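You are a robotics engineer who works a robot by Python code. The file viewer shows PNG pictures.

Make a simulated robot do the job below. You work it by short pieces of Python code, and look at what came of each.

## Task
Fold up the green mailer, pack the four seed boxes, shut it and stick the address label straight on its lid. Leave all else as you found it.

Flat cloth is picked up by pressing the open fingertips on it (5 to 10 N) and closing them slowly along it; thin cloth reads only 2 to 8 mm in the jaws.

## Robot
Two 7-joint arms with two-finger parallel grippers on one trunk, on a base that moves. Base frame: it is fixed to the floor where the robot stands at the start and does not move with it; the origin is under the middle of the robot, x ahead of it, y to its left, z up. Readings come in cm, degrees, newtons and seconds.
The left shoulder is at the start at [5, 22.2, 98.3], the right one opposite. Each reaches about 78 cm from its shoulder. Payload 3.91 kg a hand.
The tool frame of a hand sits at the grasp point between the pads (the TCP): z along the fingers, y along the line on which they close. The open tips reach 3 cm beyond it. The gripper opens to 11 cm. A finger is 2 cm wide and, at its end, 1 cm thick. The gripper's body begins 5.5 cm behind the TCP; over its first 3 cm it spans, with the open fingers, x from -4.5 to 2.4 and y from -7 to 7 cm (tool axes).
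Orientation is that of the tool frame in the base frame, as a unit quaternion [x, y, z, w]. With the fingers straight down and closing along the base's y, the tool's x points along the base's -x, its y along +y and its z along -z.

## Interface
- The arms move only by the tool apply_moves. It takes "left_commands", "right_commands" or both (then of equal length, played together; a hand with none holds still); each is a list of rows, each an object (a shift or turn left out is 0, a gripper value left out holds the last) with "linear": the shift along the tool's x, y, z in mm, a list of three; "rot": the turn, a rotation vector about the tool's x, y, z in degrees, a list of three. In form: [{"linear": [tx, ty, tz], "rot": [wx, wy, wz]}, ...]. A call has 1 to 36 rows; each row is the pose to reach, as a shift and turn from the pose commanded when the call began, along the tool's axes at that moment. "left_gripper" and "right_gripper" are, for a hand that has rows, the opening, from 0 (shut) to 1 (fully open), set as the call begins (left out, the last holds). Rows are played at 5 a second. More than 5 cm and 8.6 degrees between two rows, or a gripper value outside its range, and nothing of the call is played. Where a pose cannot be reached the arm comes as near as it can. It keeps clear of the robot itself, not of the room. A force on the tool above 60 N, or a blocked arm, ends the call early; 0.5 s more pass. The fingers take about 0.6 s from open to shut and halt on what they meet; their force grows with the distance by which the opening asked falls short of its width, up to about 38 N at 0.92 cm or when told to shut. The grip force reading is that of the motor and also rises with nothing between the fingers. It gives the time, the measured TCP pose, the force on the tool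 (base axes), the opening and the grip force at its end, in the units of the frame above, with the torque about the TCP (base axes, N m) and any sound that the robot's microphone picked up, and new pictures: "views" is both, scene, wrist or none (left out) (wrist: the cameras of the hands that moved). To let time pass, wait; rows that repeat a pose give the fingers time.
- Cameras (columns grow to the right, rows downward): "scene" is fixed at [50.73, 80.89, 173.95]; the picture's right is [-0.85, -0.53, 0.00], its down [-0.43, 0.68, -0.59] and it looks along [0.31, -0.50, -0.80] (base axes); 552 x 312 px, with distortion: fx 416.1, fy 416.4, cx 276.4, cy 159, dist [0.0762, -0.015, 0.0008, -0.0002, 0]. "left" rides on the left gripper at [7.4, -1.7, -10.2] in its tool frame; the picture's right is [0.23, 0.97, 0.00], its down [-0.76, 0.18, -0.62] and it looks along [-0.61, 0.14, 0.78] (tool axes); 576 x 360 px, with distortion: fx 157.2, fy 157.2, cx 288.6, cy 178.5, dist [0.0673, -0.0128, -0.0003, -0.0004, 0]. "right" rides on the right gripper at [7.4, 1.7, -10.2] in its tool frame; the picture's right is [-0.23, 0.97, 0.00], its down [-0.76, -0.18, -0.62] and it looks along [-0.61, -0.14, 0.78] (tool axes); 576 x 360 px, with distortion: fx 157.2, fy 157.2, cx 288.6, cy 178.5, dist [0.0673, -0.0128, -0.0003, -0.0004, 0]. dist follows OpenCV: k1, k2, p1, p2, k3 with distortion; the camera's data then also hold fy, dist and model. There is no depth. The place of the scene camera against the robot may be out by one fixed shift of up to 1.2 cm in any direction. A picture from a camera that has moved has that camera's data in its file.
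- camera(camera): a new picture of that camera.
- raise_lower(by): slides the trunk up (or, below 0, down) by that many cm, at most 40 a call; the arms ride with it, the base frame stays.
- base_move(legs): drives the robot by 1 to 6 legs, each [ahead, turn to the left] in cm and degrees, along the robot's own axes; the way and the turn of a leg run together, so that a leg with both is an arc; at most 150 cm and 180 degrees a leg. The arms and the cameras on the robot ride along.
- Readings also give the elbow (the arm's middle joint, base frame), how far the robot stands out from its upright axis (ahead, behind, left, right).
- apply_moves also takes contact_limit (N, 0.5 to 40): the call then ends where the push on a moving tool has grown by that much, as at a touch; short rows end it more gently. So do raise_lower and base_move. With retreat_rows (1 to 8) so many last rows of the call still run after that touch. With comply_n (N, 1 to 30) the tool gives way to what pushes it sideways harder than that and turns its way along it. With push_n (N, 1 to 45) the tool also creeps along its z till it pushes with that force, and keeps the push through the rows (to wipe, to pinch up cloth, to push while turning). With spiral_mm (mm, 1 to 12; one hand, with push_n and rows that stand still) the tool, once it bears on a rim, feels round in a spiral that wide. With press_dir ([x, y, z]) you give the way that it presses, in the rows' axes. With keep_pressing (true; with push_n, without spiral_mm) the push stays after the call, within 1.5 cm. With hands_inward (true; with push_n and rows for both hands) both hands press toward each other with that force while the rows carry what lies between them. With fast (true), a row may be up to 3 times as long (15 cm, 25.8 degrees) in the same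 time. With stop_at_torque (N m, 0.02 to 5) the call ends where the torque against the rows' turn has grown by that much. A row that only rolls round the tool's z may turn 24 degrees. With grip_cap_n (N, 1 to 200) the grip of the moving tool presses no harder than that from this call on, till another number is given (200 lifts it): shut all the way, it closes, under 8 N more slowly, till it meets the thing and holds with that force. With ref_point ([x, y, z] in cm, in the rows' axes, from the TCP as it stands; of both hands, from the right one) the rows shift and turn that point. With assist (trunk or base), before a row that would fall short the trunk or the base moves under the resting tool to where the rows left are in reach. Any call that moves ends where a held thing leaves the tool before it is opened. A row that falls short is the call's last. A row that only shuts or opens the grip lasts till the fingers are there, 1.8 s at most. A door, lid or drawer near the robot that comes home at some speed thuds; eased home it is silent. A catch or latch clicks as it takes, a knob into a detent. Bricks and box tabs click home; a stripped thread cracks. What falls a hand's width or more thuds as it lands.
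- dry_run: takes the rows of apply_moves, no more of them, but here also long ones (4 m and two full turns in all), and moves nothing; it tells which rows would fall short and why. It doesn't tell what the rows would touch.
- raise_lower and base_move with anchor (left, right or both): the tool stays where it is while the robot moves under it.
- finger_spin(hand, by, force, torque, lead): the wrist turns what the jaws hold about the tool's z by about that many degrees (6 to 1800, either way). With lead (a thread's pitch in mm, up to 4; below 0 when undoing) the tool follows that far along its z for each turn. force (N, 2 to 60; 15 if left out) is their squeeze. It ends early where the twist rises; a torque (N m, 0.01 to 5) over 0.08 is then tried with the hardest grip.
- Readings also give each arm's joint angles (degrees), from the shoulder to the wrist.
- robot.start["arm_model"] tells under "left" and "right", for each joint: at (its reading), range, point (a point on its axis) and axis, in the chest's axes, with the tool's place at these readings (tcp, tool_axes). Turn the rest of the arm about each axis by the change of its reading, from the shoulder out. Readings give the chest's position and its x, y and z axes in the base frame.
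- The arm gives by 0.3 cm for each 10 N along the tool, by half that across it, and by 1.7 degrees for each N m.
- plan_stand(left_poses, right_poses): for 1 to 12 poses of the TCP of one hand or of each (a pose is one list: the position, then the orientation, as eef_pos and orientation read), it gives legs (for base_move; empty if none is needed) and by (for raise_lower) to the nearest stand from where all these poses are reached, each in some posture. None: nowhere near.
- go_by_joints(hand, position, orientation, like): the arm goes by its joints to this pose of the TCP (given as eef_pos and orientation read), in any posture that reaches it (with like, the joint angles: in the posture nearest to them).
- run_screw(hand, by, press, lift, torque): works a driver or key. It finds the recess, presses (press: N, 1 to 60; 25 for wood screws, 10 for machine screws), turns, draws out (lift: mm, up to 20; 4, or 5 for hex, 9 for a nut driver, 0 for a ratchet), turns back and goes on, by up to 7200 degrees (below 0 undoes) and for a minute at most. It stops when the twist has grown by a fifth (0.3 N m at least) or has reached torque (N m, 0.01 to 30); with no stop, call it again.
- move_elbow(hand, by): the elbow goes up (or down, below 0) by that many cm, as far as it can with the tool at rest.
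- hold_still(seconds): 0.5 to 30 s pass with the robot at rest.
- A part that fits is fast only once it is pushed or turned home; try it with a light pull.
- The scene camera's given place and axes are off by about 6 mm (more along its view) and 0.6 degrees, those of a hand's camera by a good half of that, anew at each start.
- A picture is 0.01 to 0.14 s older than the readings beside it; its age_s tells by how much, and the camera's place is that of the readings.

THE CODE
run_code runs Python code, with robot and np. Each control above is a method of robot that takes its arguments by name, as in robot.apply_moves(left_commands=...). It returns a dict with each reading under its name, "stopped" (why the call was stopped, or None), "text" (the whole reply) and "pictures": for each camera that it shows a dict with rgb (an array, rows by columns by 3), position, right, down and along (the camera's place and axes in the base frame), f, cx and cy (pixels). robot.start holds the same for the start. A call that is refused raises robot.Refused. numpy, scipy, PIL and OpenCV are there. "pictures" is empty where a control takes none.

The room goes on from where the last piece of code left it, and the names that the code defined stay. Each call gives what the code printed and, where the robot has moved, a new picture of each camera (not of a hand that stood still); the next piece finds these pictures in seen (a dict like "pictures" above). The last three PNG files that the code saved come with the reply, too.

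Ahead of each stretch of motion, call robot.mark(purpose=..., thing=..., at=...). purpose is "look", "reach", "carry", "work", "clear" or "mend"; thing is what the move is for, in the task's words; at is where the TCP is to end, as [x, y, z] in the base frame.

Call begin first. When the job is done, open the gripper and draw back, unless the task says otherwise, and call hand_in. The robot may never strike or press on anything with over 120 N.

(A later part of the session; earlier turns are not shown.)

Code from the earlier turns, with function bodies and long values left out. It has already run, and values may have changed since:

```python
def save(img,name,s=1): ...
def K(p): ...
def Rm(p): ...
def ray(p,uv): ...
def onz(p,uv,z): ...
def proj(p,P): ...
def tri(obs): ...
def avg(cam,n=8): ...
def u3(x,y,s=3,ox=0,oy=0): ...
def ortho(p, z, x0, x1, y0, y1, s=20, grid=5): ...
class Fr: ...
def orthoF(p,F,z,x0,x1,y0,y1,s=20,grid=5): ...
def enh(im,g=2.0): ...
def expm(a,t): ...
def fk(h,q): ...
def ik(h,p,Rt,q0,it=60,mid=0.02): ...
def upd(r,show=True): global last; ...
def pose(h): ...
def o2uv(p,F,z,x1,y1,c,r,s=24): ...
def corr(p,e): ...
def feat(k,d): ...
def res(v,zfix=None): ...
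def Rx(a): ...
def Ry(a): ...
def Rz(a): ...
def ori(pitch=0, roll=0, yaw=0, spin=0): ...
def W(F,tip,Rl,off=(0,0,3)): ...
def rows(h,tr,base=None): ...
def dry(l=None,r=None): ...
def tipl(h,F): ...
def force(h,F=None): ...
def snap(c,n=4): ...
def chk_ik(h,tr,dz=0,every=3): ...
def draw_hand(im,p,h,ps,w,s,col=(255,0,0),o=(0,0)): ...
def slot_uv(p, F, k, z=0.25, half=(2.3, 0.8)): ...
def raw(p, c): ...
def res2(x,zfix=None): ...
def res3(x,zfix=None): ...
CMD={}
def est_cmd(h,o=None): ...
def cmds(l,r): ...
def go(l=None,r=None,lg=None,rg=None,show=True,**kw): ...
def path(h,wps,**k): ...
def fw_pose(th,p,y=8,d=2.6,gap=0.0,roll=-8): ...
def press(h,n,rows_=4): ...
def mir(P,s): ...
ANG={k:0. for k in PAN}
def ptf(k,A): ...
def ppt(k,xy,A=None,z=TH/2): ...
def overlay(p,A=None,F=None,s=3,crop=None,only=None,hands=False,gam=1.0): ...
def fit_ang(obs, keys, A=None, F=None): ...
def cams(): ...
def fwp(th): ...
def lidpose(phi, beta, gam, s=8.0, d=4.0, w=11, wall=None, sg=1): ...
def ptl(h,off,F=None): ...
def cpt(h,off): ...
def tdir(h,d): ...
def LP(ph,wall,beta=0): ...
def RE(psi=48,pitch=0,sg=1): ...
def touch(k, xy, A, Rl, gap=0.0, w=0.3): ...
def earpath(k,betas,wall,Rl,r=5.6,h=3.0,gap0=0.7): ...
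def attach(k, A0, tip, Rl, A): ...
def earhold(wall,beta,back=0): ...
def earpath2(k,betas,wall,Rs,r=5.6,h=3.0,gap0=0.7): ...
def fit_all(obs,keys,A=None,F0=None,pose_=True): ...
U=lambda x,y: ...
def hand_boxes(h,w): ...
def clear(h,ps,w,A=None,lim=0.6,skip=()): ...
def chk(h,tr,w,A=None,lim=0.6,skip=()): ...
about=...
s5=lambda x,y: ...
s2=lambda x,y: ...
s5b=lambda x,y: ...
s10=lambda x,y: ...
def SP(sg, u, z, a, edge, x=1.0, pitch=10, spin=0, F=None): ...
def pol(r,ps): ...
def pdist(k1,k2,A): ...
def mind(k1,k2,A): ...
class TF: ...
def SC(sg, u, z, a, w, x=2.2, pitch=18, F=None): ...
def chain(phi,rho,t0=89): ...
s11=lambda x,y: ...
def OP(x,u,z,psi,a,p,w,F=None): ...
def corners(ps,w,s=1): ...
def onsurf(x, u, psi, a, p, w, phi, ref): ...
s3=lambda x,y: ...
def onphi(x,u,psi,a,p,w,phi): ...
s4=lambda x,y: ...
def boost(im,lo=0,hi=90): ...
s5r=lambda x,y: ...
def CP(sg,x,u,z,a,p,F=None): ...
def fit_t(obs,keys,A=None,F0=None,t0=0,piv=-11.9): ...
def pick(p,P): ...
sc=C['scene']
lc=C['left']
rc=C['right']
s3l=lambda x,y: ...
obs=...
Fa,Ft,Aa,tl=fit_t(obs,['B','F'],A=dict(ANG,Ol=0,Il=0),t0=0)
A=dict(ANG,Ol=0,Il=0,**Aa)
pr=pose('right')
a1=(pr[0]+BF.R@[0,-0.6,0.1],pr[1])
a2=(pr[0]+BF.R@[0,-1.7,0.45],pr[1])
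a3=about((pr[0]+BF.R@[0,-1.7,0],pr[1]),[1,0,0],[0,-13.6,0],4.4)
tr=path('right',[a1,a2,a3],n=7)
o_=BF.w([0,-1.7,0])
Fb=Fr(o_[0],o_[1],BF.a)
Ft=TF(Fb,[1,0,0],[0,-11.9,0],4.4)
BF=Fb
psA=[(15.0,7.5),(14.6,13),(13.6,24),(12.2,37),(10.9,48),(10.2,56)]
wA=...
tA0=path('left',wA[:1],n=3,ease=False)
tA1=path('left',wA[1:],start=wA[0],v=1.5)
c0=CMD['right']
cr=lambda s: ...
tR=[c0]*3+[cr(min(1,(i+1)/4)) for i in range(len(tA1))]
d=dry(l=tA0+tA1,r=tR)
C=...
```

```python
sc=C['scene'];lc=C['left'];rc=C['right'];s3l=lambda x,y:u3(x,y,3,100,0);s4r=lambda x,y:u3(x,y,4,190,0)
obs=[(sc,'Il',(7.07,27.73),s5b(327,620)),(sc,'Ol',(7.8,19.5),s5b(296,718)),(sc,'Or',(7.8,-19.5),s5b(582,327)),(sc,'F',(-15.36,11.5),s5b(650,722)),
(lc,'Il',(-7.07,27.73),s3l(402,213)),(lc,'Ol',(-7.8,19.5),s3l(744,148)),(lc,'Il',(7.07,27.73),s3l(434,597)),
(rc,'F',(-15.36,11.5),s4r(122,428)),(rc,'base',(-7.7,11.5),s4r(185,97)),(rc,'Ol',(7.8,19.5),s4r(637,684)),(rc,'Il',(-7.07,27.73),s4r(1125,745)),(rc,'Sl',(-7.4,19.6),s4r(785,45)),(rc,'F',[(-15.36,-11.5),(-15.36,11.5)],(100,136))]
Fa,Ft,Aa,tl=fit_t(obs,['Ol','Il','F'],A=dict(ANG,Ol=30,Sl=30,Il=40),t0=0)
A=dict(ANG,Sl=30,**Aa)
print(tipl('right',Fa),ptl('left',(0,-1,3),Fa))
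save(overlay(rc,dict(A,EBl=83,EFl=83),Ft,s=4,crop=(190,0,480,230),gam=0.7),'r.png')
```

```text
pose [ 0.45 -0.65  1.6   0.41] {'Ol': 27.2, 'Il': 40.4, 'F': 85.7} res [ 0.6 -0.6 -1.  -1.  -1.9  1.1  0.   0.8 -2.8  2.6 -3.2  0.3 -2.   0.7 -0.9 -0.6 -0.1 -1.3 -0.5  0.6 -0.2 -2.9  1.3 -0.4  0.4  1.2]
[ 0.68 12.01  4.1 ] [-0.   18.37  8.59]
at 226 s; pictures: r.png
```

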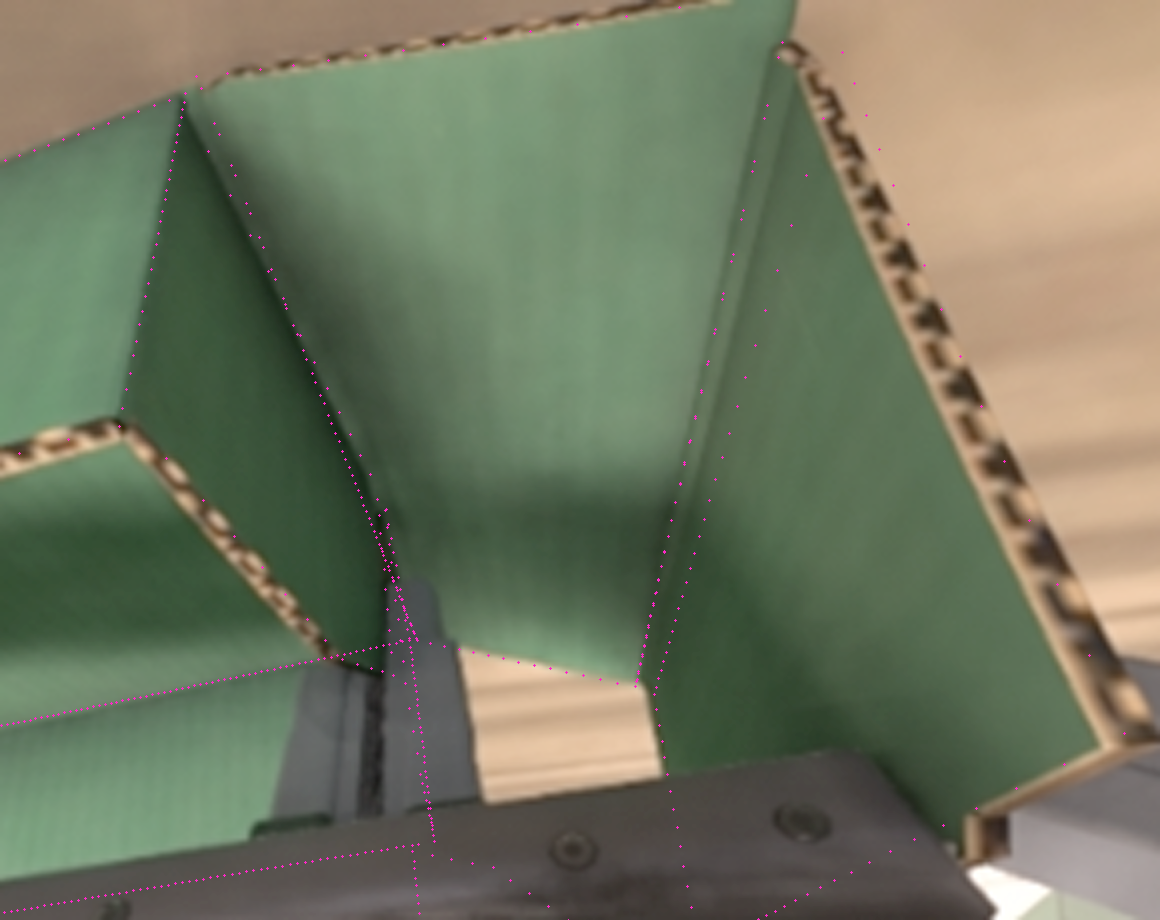

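```python
ps1=[(10.2,44),(9.3,33)];ps2=[(9.0,44),(8.9,58)]
w1=[SP(1,*pol(r,p),47,1.0,x=0,pitch=18) for r,p in ps1];w2=[SP(1,*pol(r,p),47,1.0,x=0,pitch=18) for r,p in ps2]
t1=path('left',w1,n=5);t2=path('left',w2,start=w1[-1],n=6)
c0=CMD['right'];c1=(c0[0]+[0,0,0.13],c0[1])
robot.mark(purpose='work',thing='left side wall of the mailer',at=w2[-1][0].round(1).tolist())
o=go(l=t1+t2,r=[c1]*5+[c0]*6)
C=cams();ANG.update(Ol=52,Sl=17,Il=20)
save(overlay(C['scene'],ANG,BF,s=5,crop=(280,20,500,240)),'s.png')
save(overlay(C['left'],ANG,BF,s=3,crop=(100,0,450,240)),'l.png')
save(overlay(C['right'],ANG,BF,s=4,crop=(190,0,480,230),gam=0.7),'r.png')
```

```text
t=228.5  
  l tip [-0.04 17.33  6.87] z [ 0.31 -0.69 -0.65] F [ 1.8  2.8 -0.7] mean None T [ 0.04 -0.03 -0.01] w 0.01 g 28.6
  r tip [ 0.87 11.47  4.01] z [ 0.43  0.   -0.9 ] F [-2.9 -3.5  6.8] mean None T [-0.03 -0.03  0.02] w 0.27 g 38.4
at 228 s; pictures: scene, left, s.png, l.png, r.png
```

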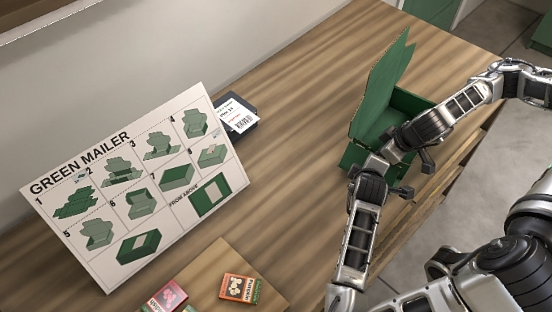

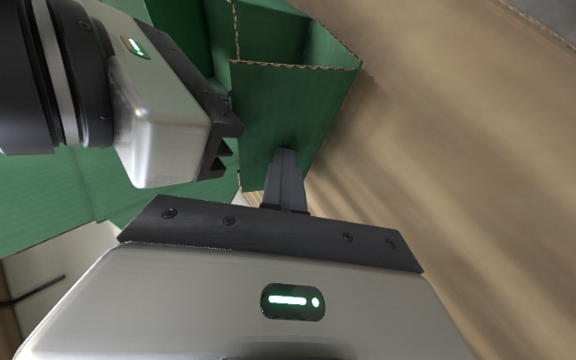

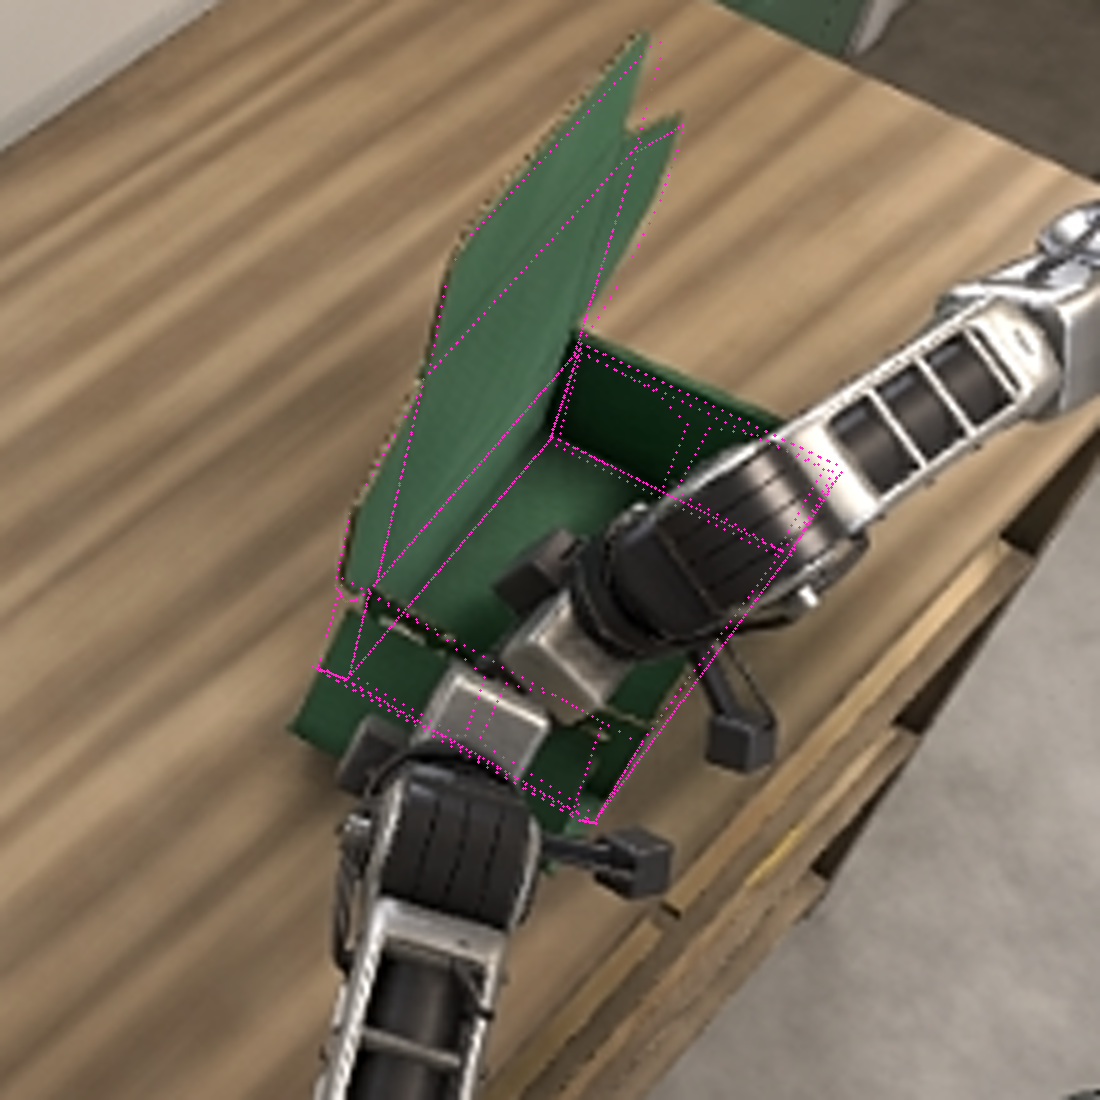

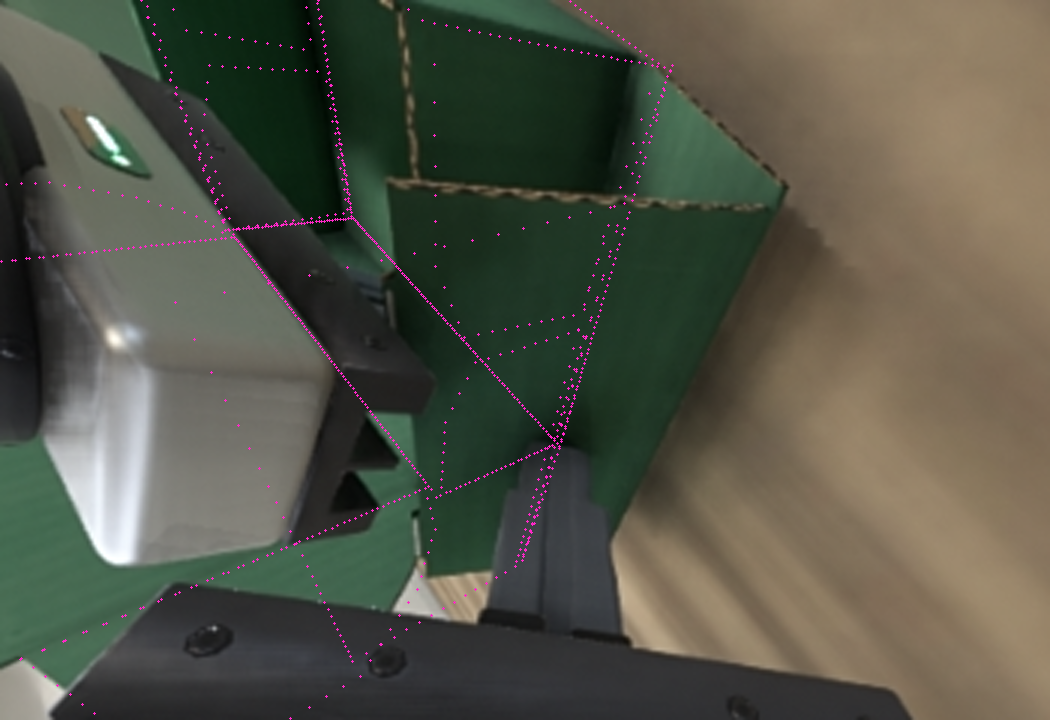

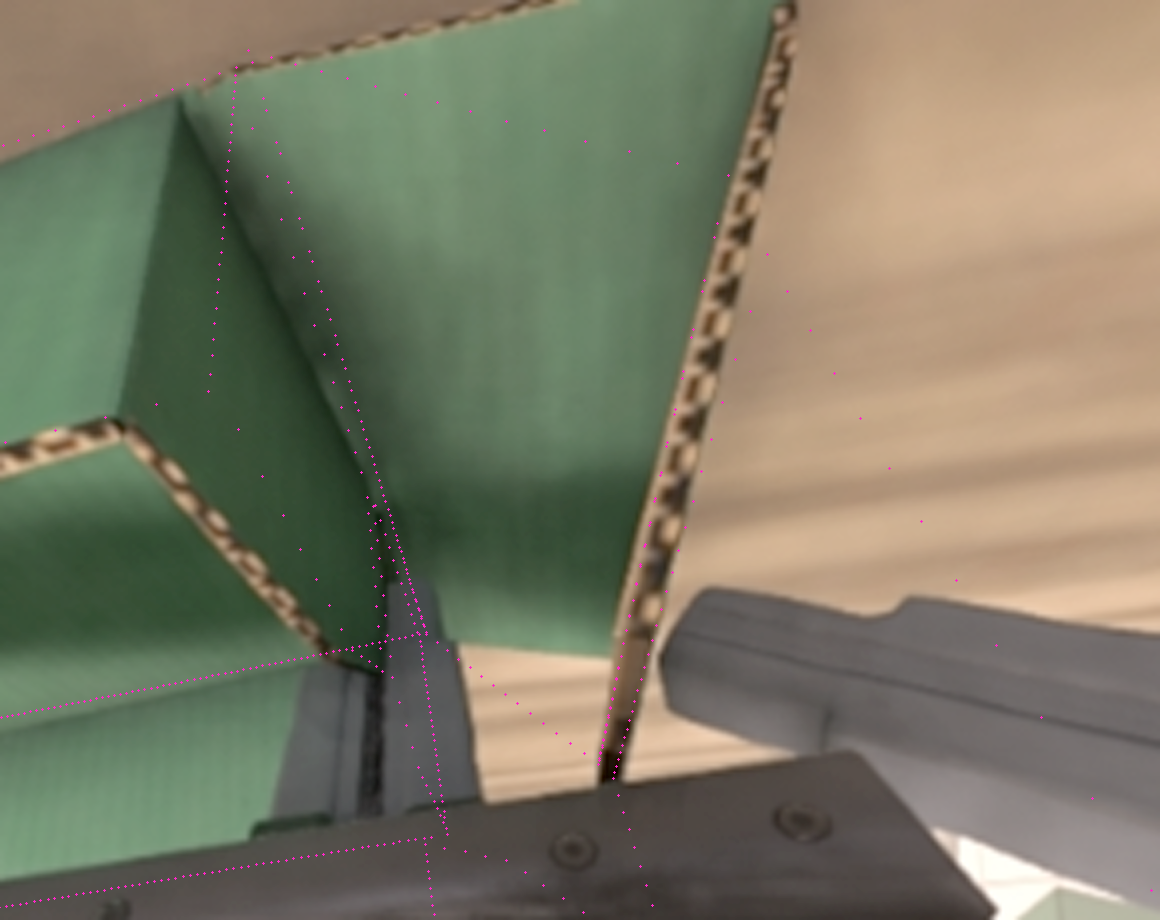

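```python
w1=[SP(1,-9.6,6.3,50,1.0,x=0,pitch=17),SP(1,-9.6,3.2,56,1.0,x=0,pitch=16),SP(1,-6.0,2.9,56,1.0,x=0,pitch=16)]
w2=[SP(1,*pol(r,p),a,1.0,x=0,pitch=16) for r,p,a in[(6.6,28,56),(6.7,39,55),(6.8,50,53)]]
t1=path('left',w1,v=1.6);t2=path('left',w2,start=w1[-1],n=7)
c0=CMD['right'];pr=pose('right')
cr=lambda s:about((pr[0],pr[1]),[1,0,0],[0,-11.9,0],3.9*s)
tR1=[cr(min(1,max(0,(i-1)/4))) for i in range(len(t1))]
chk('left',t1+t2,0.05,dict(ANG,Ol=90,Sl=0,Il=0),lim=0.8,skip=('Ol','Sl','Il'))
print(len(t1),clear('left',w2[-1],0.05,dict(ANG,Ol=50,Sl=15,Il=18),lim=1.2))
d=dry(l=t1+t2,r=tR1)
if 'every row' in d['text']:
    robot.mark(purpose='mend',thing='left side wall of the mailer (get under its outer wall)',at=w1[-1][0].round(1).tolist())
    o=go(l=t1,r=tR1)
    C=cams();ANG.update(Ol=17,Sl=20,Il=28);Ft=TF(BF,[1,0,0],[0,-11.9,0],3.9)
    save(overlay(C['left'],ANG,Ft,s=3,crop=(100,0,450,240)),'l.png')
    save(overlay(C['right'],ANG,Ft,s=3,crop=(190,0,540,230),gam=0.7),'r.png')
```

```text
10 ['Ol/tip -0.1', 'Sl/fin -0.0', 'Il/fin -0.0']
dry: every row is in reach
t=230.9  
  l tip [-0.15 18.32  2.17] z [ 0.27 -0.8  -0.54] F [-1.4  6.5  0.8] mean None T [-0.03 -0.01 -0.05] w 0.01 g 28.4
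  r tip [ 0.89 10.68  5.41] z [ 0.43  0.05 -0.9 ] F [ 1.8 -5.9 -2.4] mean None T [-0.27 -0.1  -0.15] w 0.28 g 38.2
at 231 s; pictures: scene, right, left, l.png, r.png
```

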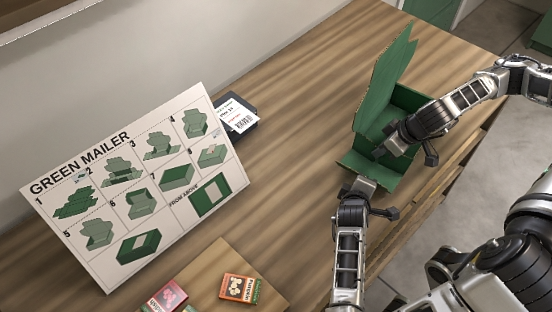

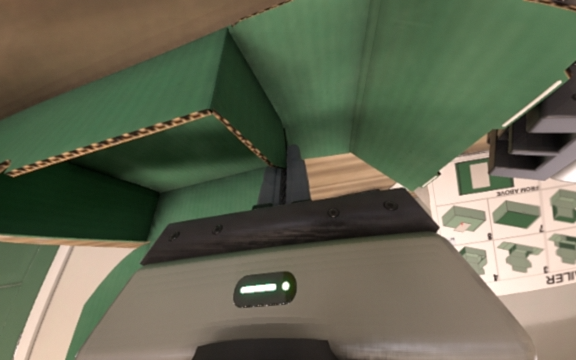

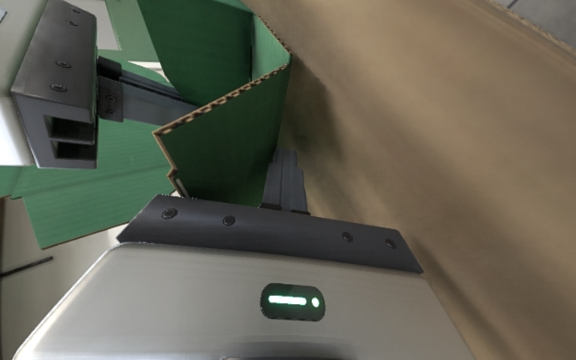

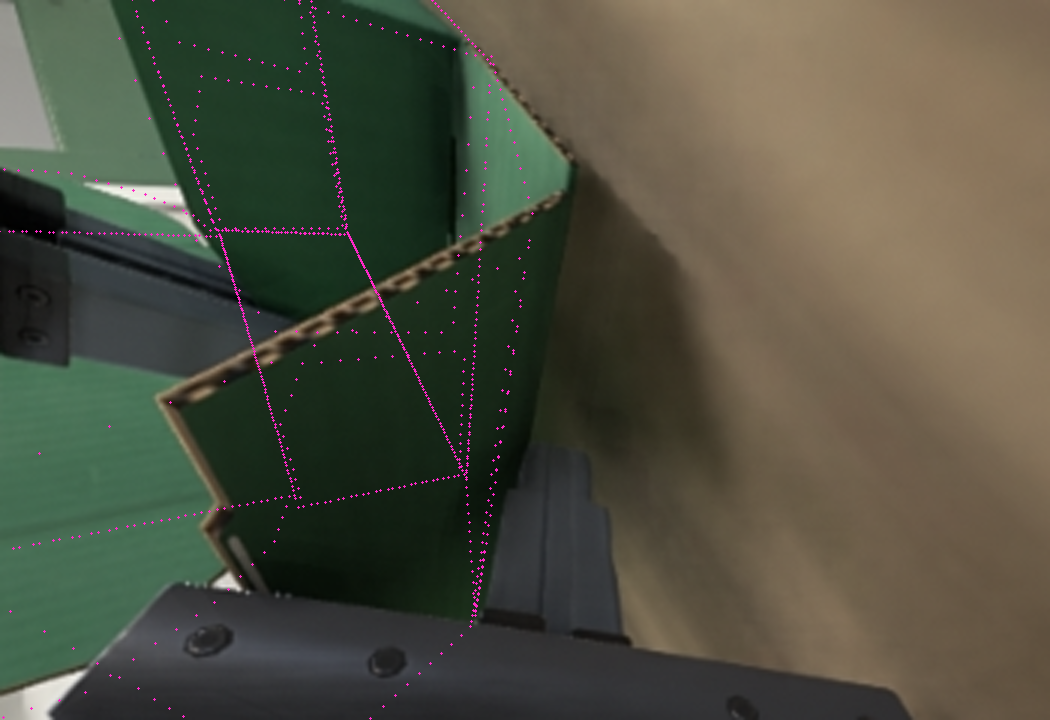

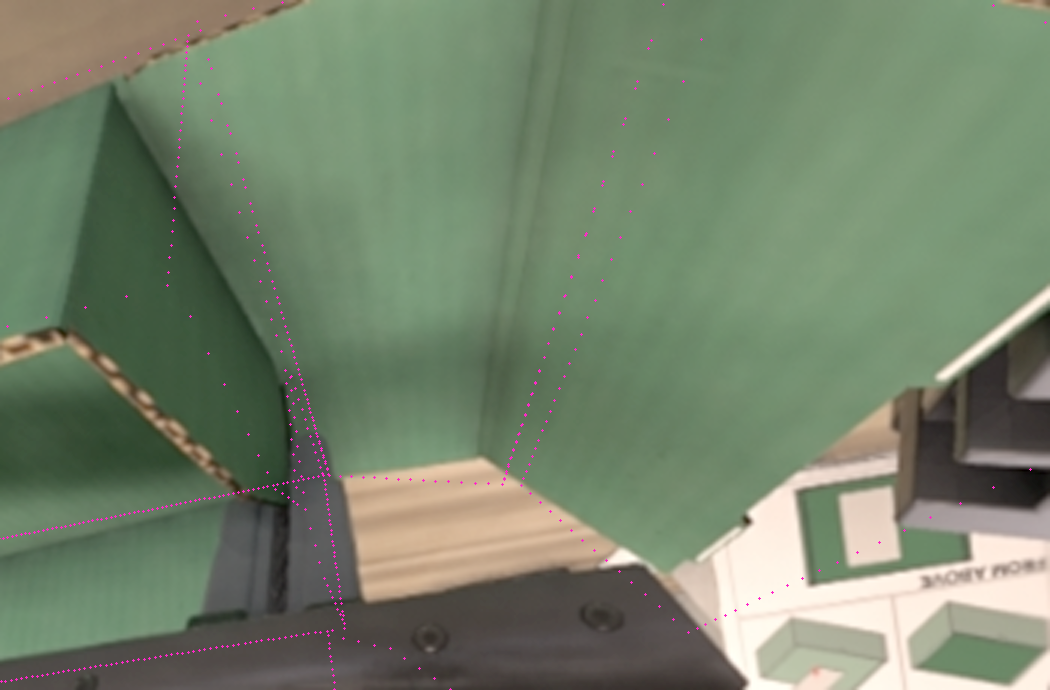

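```python
sc=C['scene'];lc=C['left'];rc=C['right'];s3r=lambda x,y:u3(x,y,3,190,0)
save(overlay(sc,ANG,Ft,s=5,crop=(280,20,500,240)),'s.png')
obs=[(lc,'Il',(-7.07,27.73),s3l(160,400)),(lc,'Ol',(-7.8,19.5),s3l(574,158)),(lc,'base',(-7.7,11.5),s3l(458,42)),(lc,'Il',(-7.4,20.2),s3l(565,195)),
(rc,'F',(-15.36,11.5),s3r(66,334)),(rc,'base',(-7.7,11.5),s3r(114,86)),(rc,'Ol',(7.8,19.5),s3r(482,457)),(rc,'Il',(7.07,27.73),s3r(672,572)),(rc,'F',[(-15.36,-11.5),(-15.36,11.5)],(100,146)),(rc,'base',(7.5,-11.0),(161,192))]
Fa,Ft,Aa,tl=fit_t(obs,['Ol','Il'],A=dict(ANG,Ol=8,Sl=22,Il=28,F=86),t0=3.5)
A=dict(ANG,Sl=22,**Aa)
print(Ft.l(pose('right')[0]+3*pose('right')[1][:,2]),ptl('left',(0,-1,3),Fa),Fa.l(Ft.w(ppt('Sl',[(0,19.5),(0,20.2)],A))))
save(overlay(lc,dict(A,EBl=83,EFl=83),Ft,s=3,crop=(100,0,450,240),gam=0.7),'l.png')
```

```text
pose [ 0.93 -1.25  3.3   3.44] {'Ol': 7.1, 'Il': 29.7} res [-0.3 -0.1 -0.7  2.   2.2  1.7  0.7  3.  -4.1  0.7 -0.2 -2.  -0.5 -0.4  0.9 -0.5 -0.3 -1.3  4.1 -3.4]
[ 0.65 12.19  3.98] [ 0.02 19.04  2.99] [[ 0.   19.32  2.96]
 [ 0.   19.91  3.34]]
at 231 s; pictures: s.png, l.png
```

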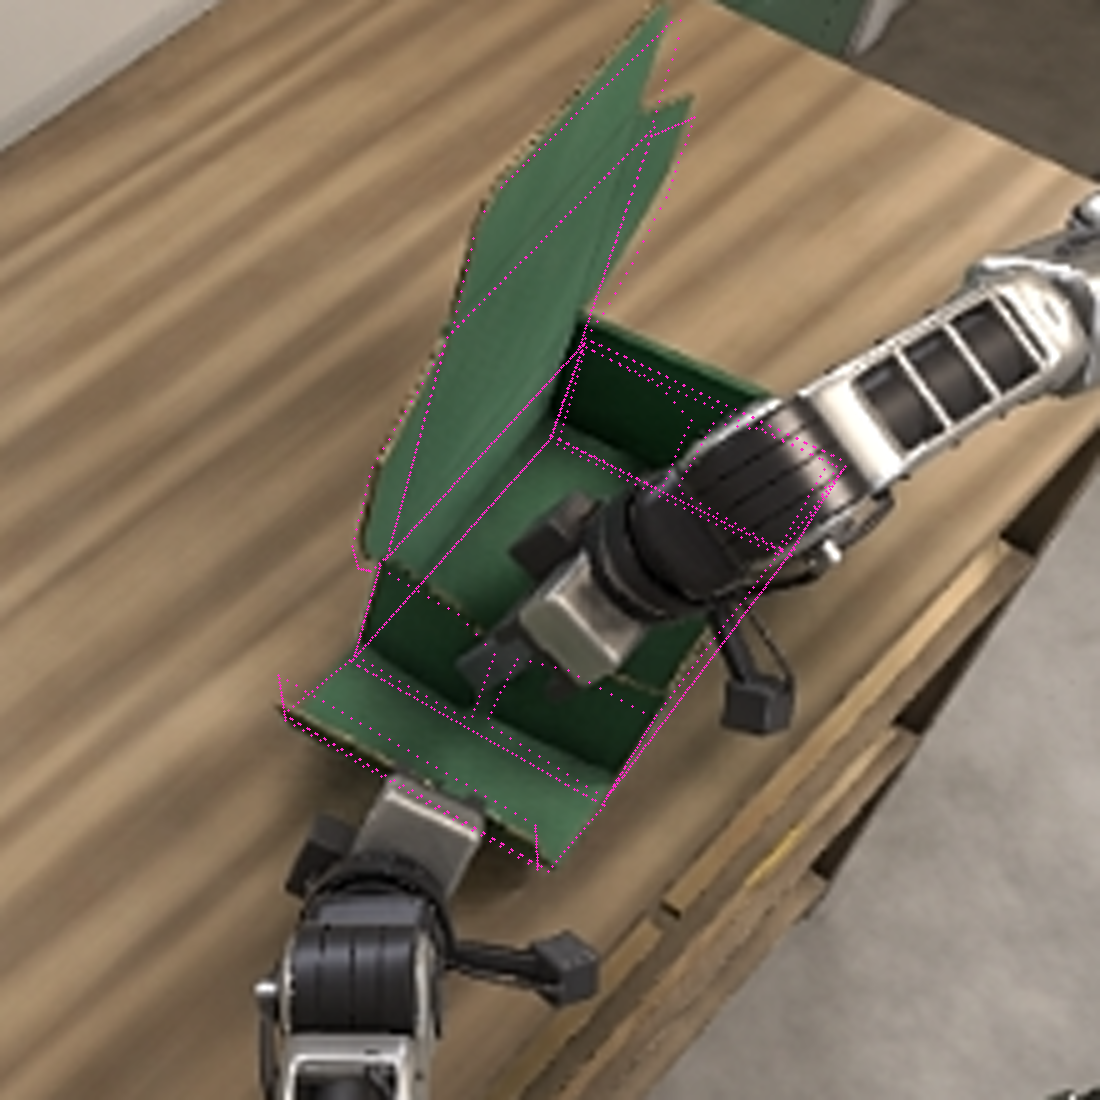

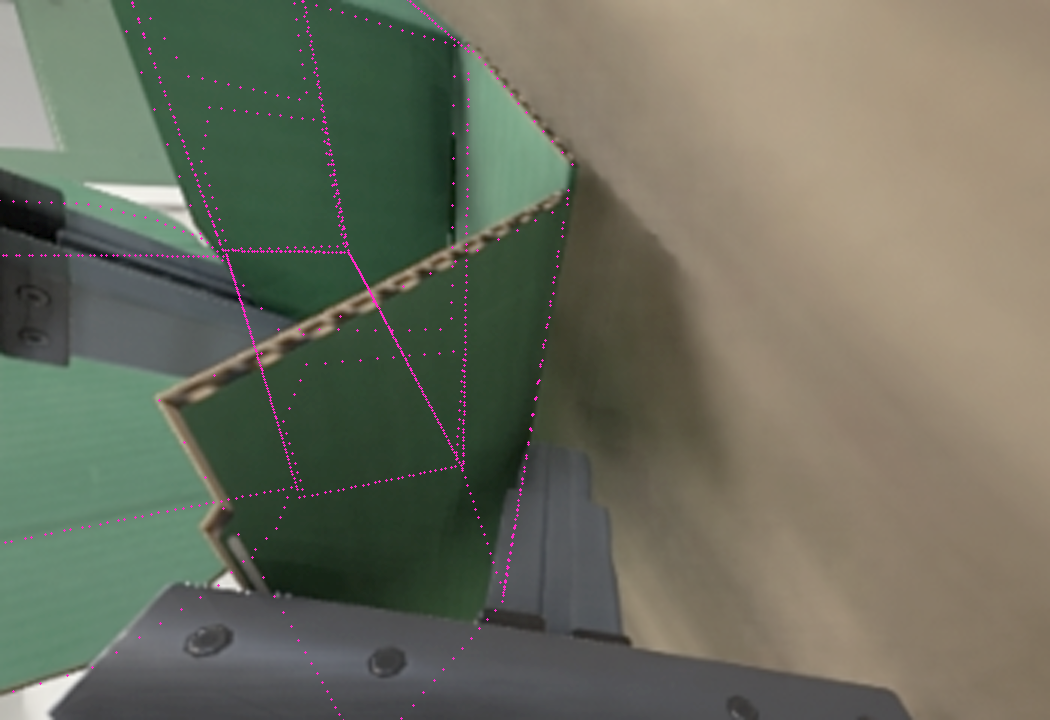

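```python
w1=[SP(1,-8.1,2.85,56,1.0,x=0,pitch=16),SP(1,-7.9,2.25,56,1.0,x=0,pitch=15),SP(1,-5.7,2.25,56,1.0,x=0,pitch=15)]
t1=path('left',w1[:2],n=4)+path('left',w1[2:],start=w1[1],n=3)
tR1=[cr(s/3.9) for s in (3.9,4.4,5.0,5.3,5.3,5.3,5.3)]
chk('left',t1,0.05,ANG,lim=0.6,skip=('Ol','Sl','Il'))
robot.mark(purpose='mend',thing='left side wall of the mailer (get under its outer wall)',at=w1[-1][0].round(1).tolist())
o=go(l=t1,r=tR1)
C=cams();ANG.update(Ol=7,Sl=22,Il=29);Ft=TF(BF,[1,0,0],[0,-11.9,0],5.2)
save(overlay(C['left'],ANG,Ft,s=3,crop=(100,0,450,240)),'l.png')
save(overlay(C['right'],ANG,Ft,s=3,crop=(190,0,540,230),gam=0.7),'r.png')
```

```text
row 3 [-0.  20.2  1.4] ['table 0.4']
 row 4 [-0.  19.5  1.4] ['table 0.4']
 row 5 [-0.  18.7  1.4] ['table 0.4']
 row 6 [ 0.  18.   1.4] ['table 0.4']
t=232.6  
  l tip [-0.08 18.28  1.38] z [ 0.26 -0.8  -0.54] F [-1.4  6.6  1.5] mean None T [ 0.   -0.02 -0.01] w 0.01 g 28.9
  r tip [ 1.02 10.82  6.09] z [ 0.44  0.07 -0.9 ] F [ 2.4 -6.9 -1.3] mean None T [-0.32 -0.05 -0.18] w 0.33 g 38.1
at 233 s; pictures: scene, right, left, l.png, r.png
```

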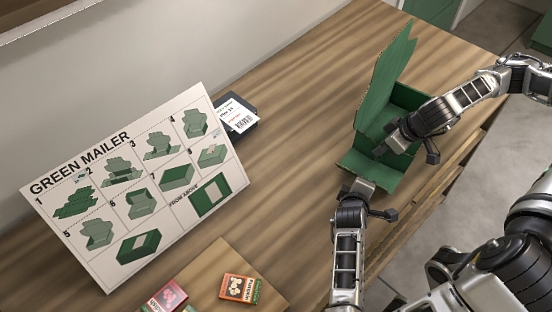

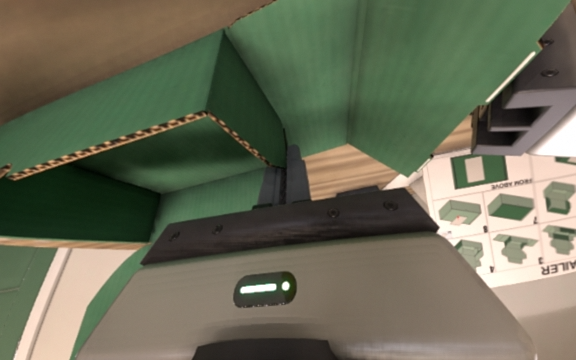

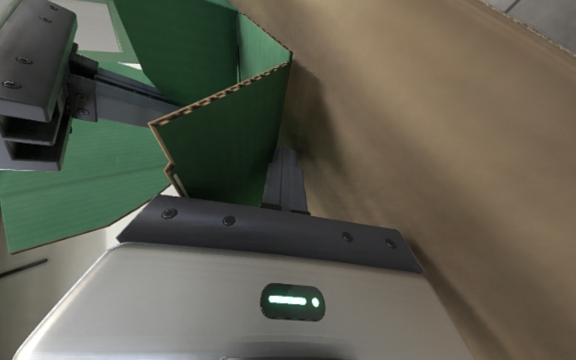

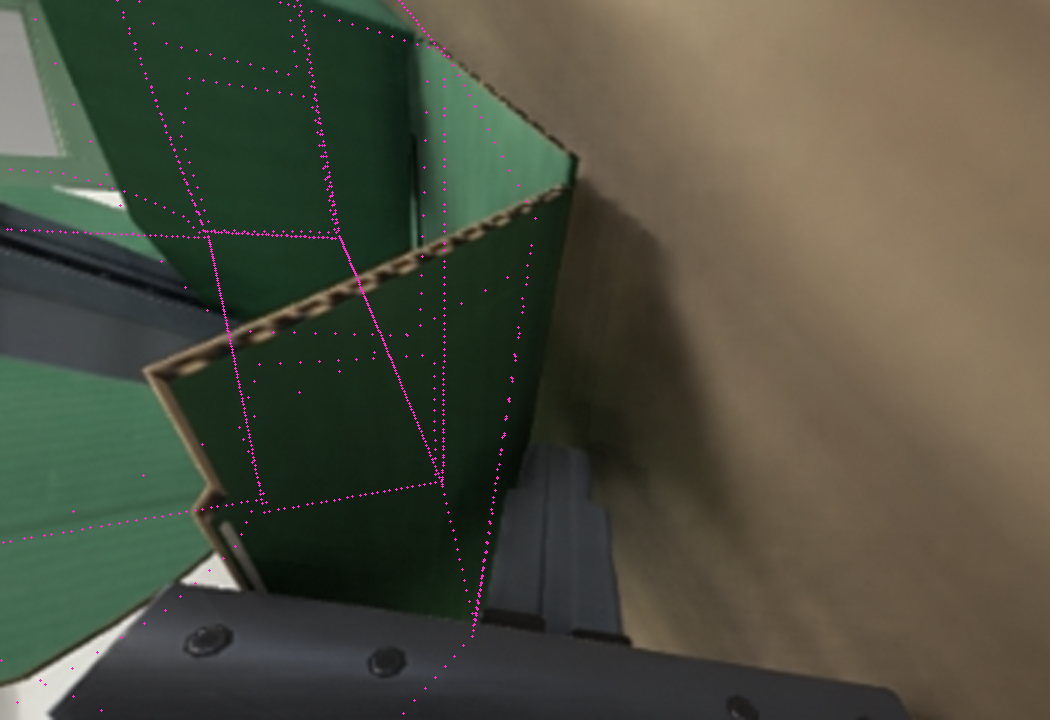

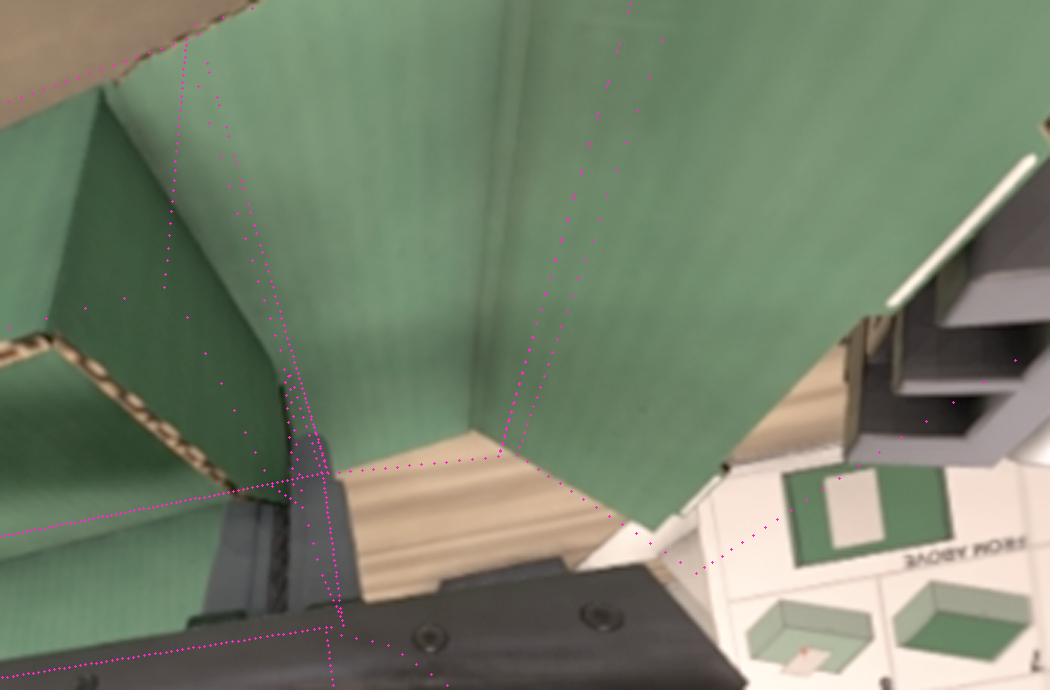

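```python
sc=C['scene'];lc=C['left'];rc=C['right']
obs=[(lc,'Il',(-7.07,27.73),s3l(147,372)),(lc,'Ol',(-7.8,19.5),s3l(578,156)),(lc,'base',(-7.7,11.5),s3l(414,33)),(lc,'Il',(-7.4,20.2),s3l(568,188)),
(rc,'F',(-15.36,11.5),s3r(52,338)),(rc,'base',(-7.7,11.5),s3r(103,88)),(rc,'Ol',(7.8,19.5),s3r(473,429)),(rc,'Il',(7.07,27.73),s3r(655,532)),(rc,'base',(7.5,-11.0),(160,194)),
(sc,'Or',(7.8,-19.5),(395.6,81.6)),(sc,'Il',(7.07,27.73),(335,163))]
Fa,Ft,Aa,tl=fit_t(obs,['Ol','Il'],A=dict(ANG,Ol=0,Sl=22,Il=35,F=86),t0=4.5)
A=dict(ANG,Sl=22,**Aa)
print(Ft.l(pose('right')[0]+3*pose('right')[1][:,2]),[ptl('left',(x,-1,3),Fa).round(2) for x in(-1,1)],Fa.l(Ft.w(ppt('Sl',[(0,19.5),(0,20.2)],A))))
save(overlay(sc,A,Ft,s=8,crop=(310,70,440,210)),'s.png')
save(enh(lc['rgb'][110:220,240:330],1.5),'l.png',9)
```

```text
pose [ 0.83 -1.37  3.23  4.8 ] {'Ol': -3.4, 'Il': 39.9} res [-0.2  0.5 -2.1 -0.3  1.5  0.4  1.6  2.8 -3.5  0.1  0.9 -2.1 -1.3  0.3 -1.2 -0.8  4.6 -6.2 -1.9  1.4  0.1 -0.3]
[ 0.87 12.58  4.06] [array([ 1.14, 19.27,  2.36]), array([-0.81, 18.95,  2.07])] [[ 0.   19.4   2.29]
 [ 0.   20.05  2.57]]
at 233 s; pictures: s.png, l.png
```

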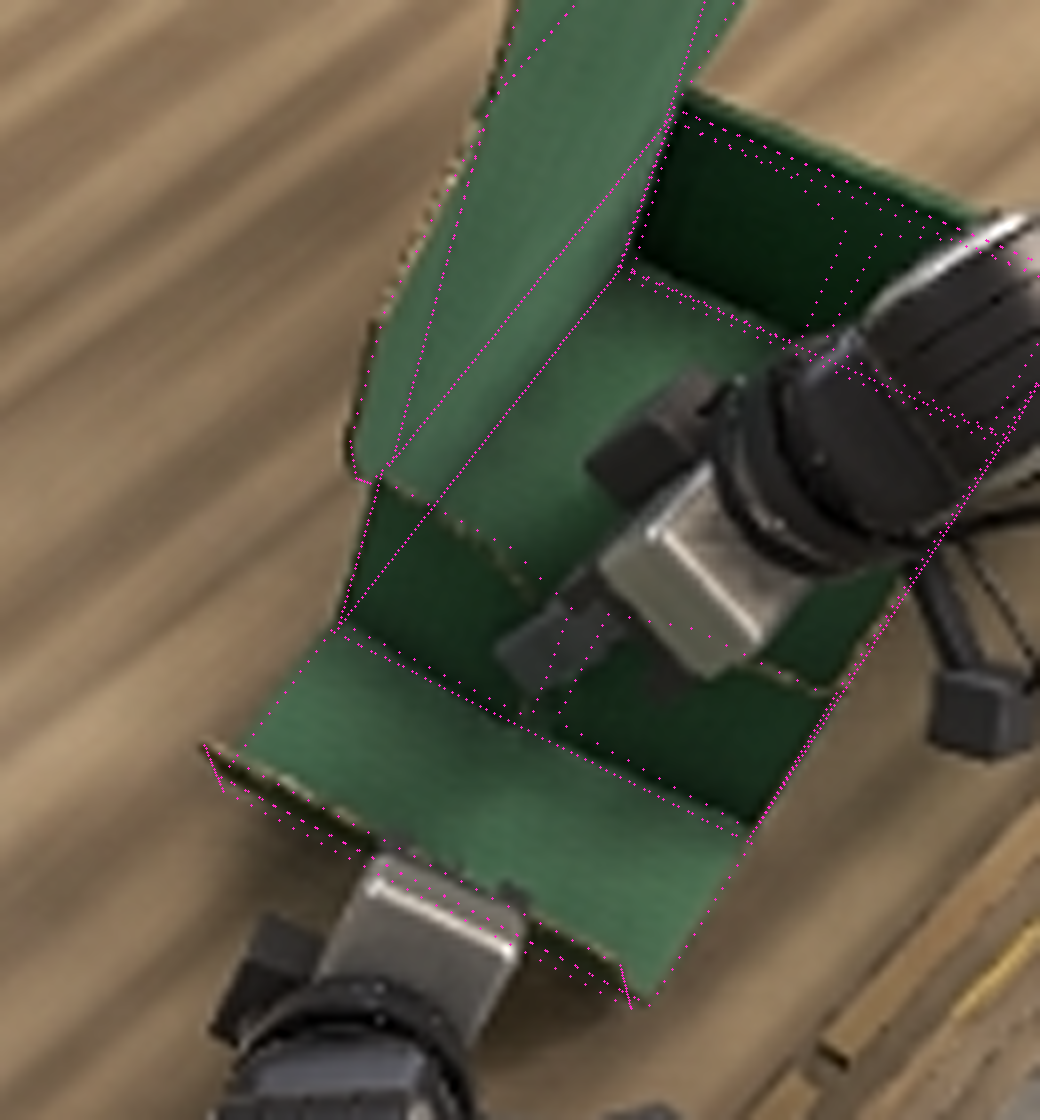

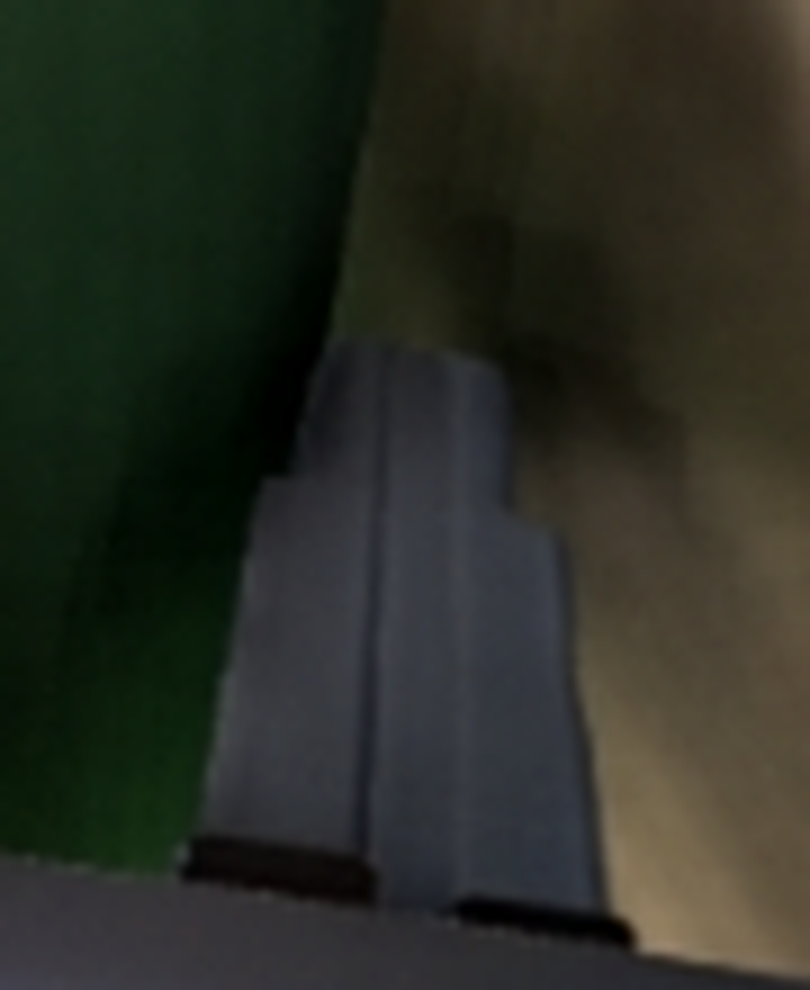

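```python
wa=[SP(1,-7.6,2.4,56,1.0,x=0,pitch=15),SP(1,-7.25,3.2,56,1.0,x=0,pitch=15)]
wb=[SP(1,-6.8,3.45,56,1.0,x=0,pitch=15),SP(1,-6.1,3.5,56,1.0,x=0,pitch=15)]
ta=path('left',wa,n=5);tb=path('left',wb,start=wa[-1],n=6,ease=False)
cr0=lambda s:(lambda q:(q[0]-[0,0,0.2*(1-s/5.3)],q[1]))(cr(s/3.9))
tR=[cr0(5.3)]*5+[cr0(s) for s in(4.6,3.6,2.5,1.4,0.5,0)]
for ps,t in zip(tb,(4.6,3.6,2.5,1.4,0.5,0)):
    u,z=-(BF.l(ps[0]+ps[1]@[0,-1,3])[1]-11.75),BF.l(ps[0]+ps[1]@[0,-1,3])[2];th=np.degrees(np.arctan2(z+0.3-23.65*np.sin(np.radians(t)),-u))
    B0=BF;BF=TF(B0,[1,0,0],[0,-11.9,0],t);print(t,round(th-t),clear('left',ps,0.05,dict(ANG,Ol=th-t,Sl=22,Il=28),lim=1.0));BF=B0
robot.mark(purpose='work',thing='left side wall of the mailer',at=wb[-1][0].round(1).tolist())
o=go(l=ta+tb,r=tR)
C=cams();ANG.update(Ol=30,Sl=22,Il=28)
save(overlay(C['left'],ANG,BF,s=3,crop=(100,0,450,240)),'l.png')
save(overlay(C['right'],ANG,BF,s=3,crop=(190,0,540,230),gam=0.7),'r.png')
```

```text
4.6 9 ['Ol/tip 0.1', 'Sl/tip 0.1', 'Il/carr -0.8']
3.6 14 ['Ol/tip 0.1', 'Sl/tip 0.1', 'Il/carr -0.3']
2.5 20 ['Ol/tip 0.1', 'Sl/tip 0.1', 'Il/carr -0.1']
1.4 25 ['Ol/tip 0.1', 'Sl/fin 0.1', 'Il/fin 0.1']
0.5 29 ['Ol/tip 0.2', 'Sl/fin 0.1', 'Il/fin 0.1']
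0 32 ['Ol/tip 0.2', 'Sl/fin 0.1', 'Il/fin 0.1']
t=235.2  
  l tip [-0.02 18.55  2.66] z [ 0.26 -0.8  -0.54] F [ 0.8  2.5 -1.6] mean None T [0.05 0.02 0.08] w 0.01 g 29.1
  r tip [ 0.91 11.6   4.12] z [ 0.43  0.01 -0.9 ] F [ 1.4 -4.1  6.1] mean None T [-0.02  0.17  0.07] w 0.23 g 38.1
at 235 s; pictures: scene, right, left, l.png, r.png
```

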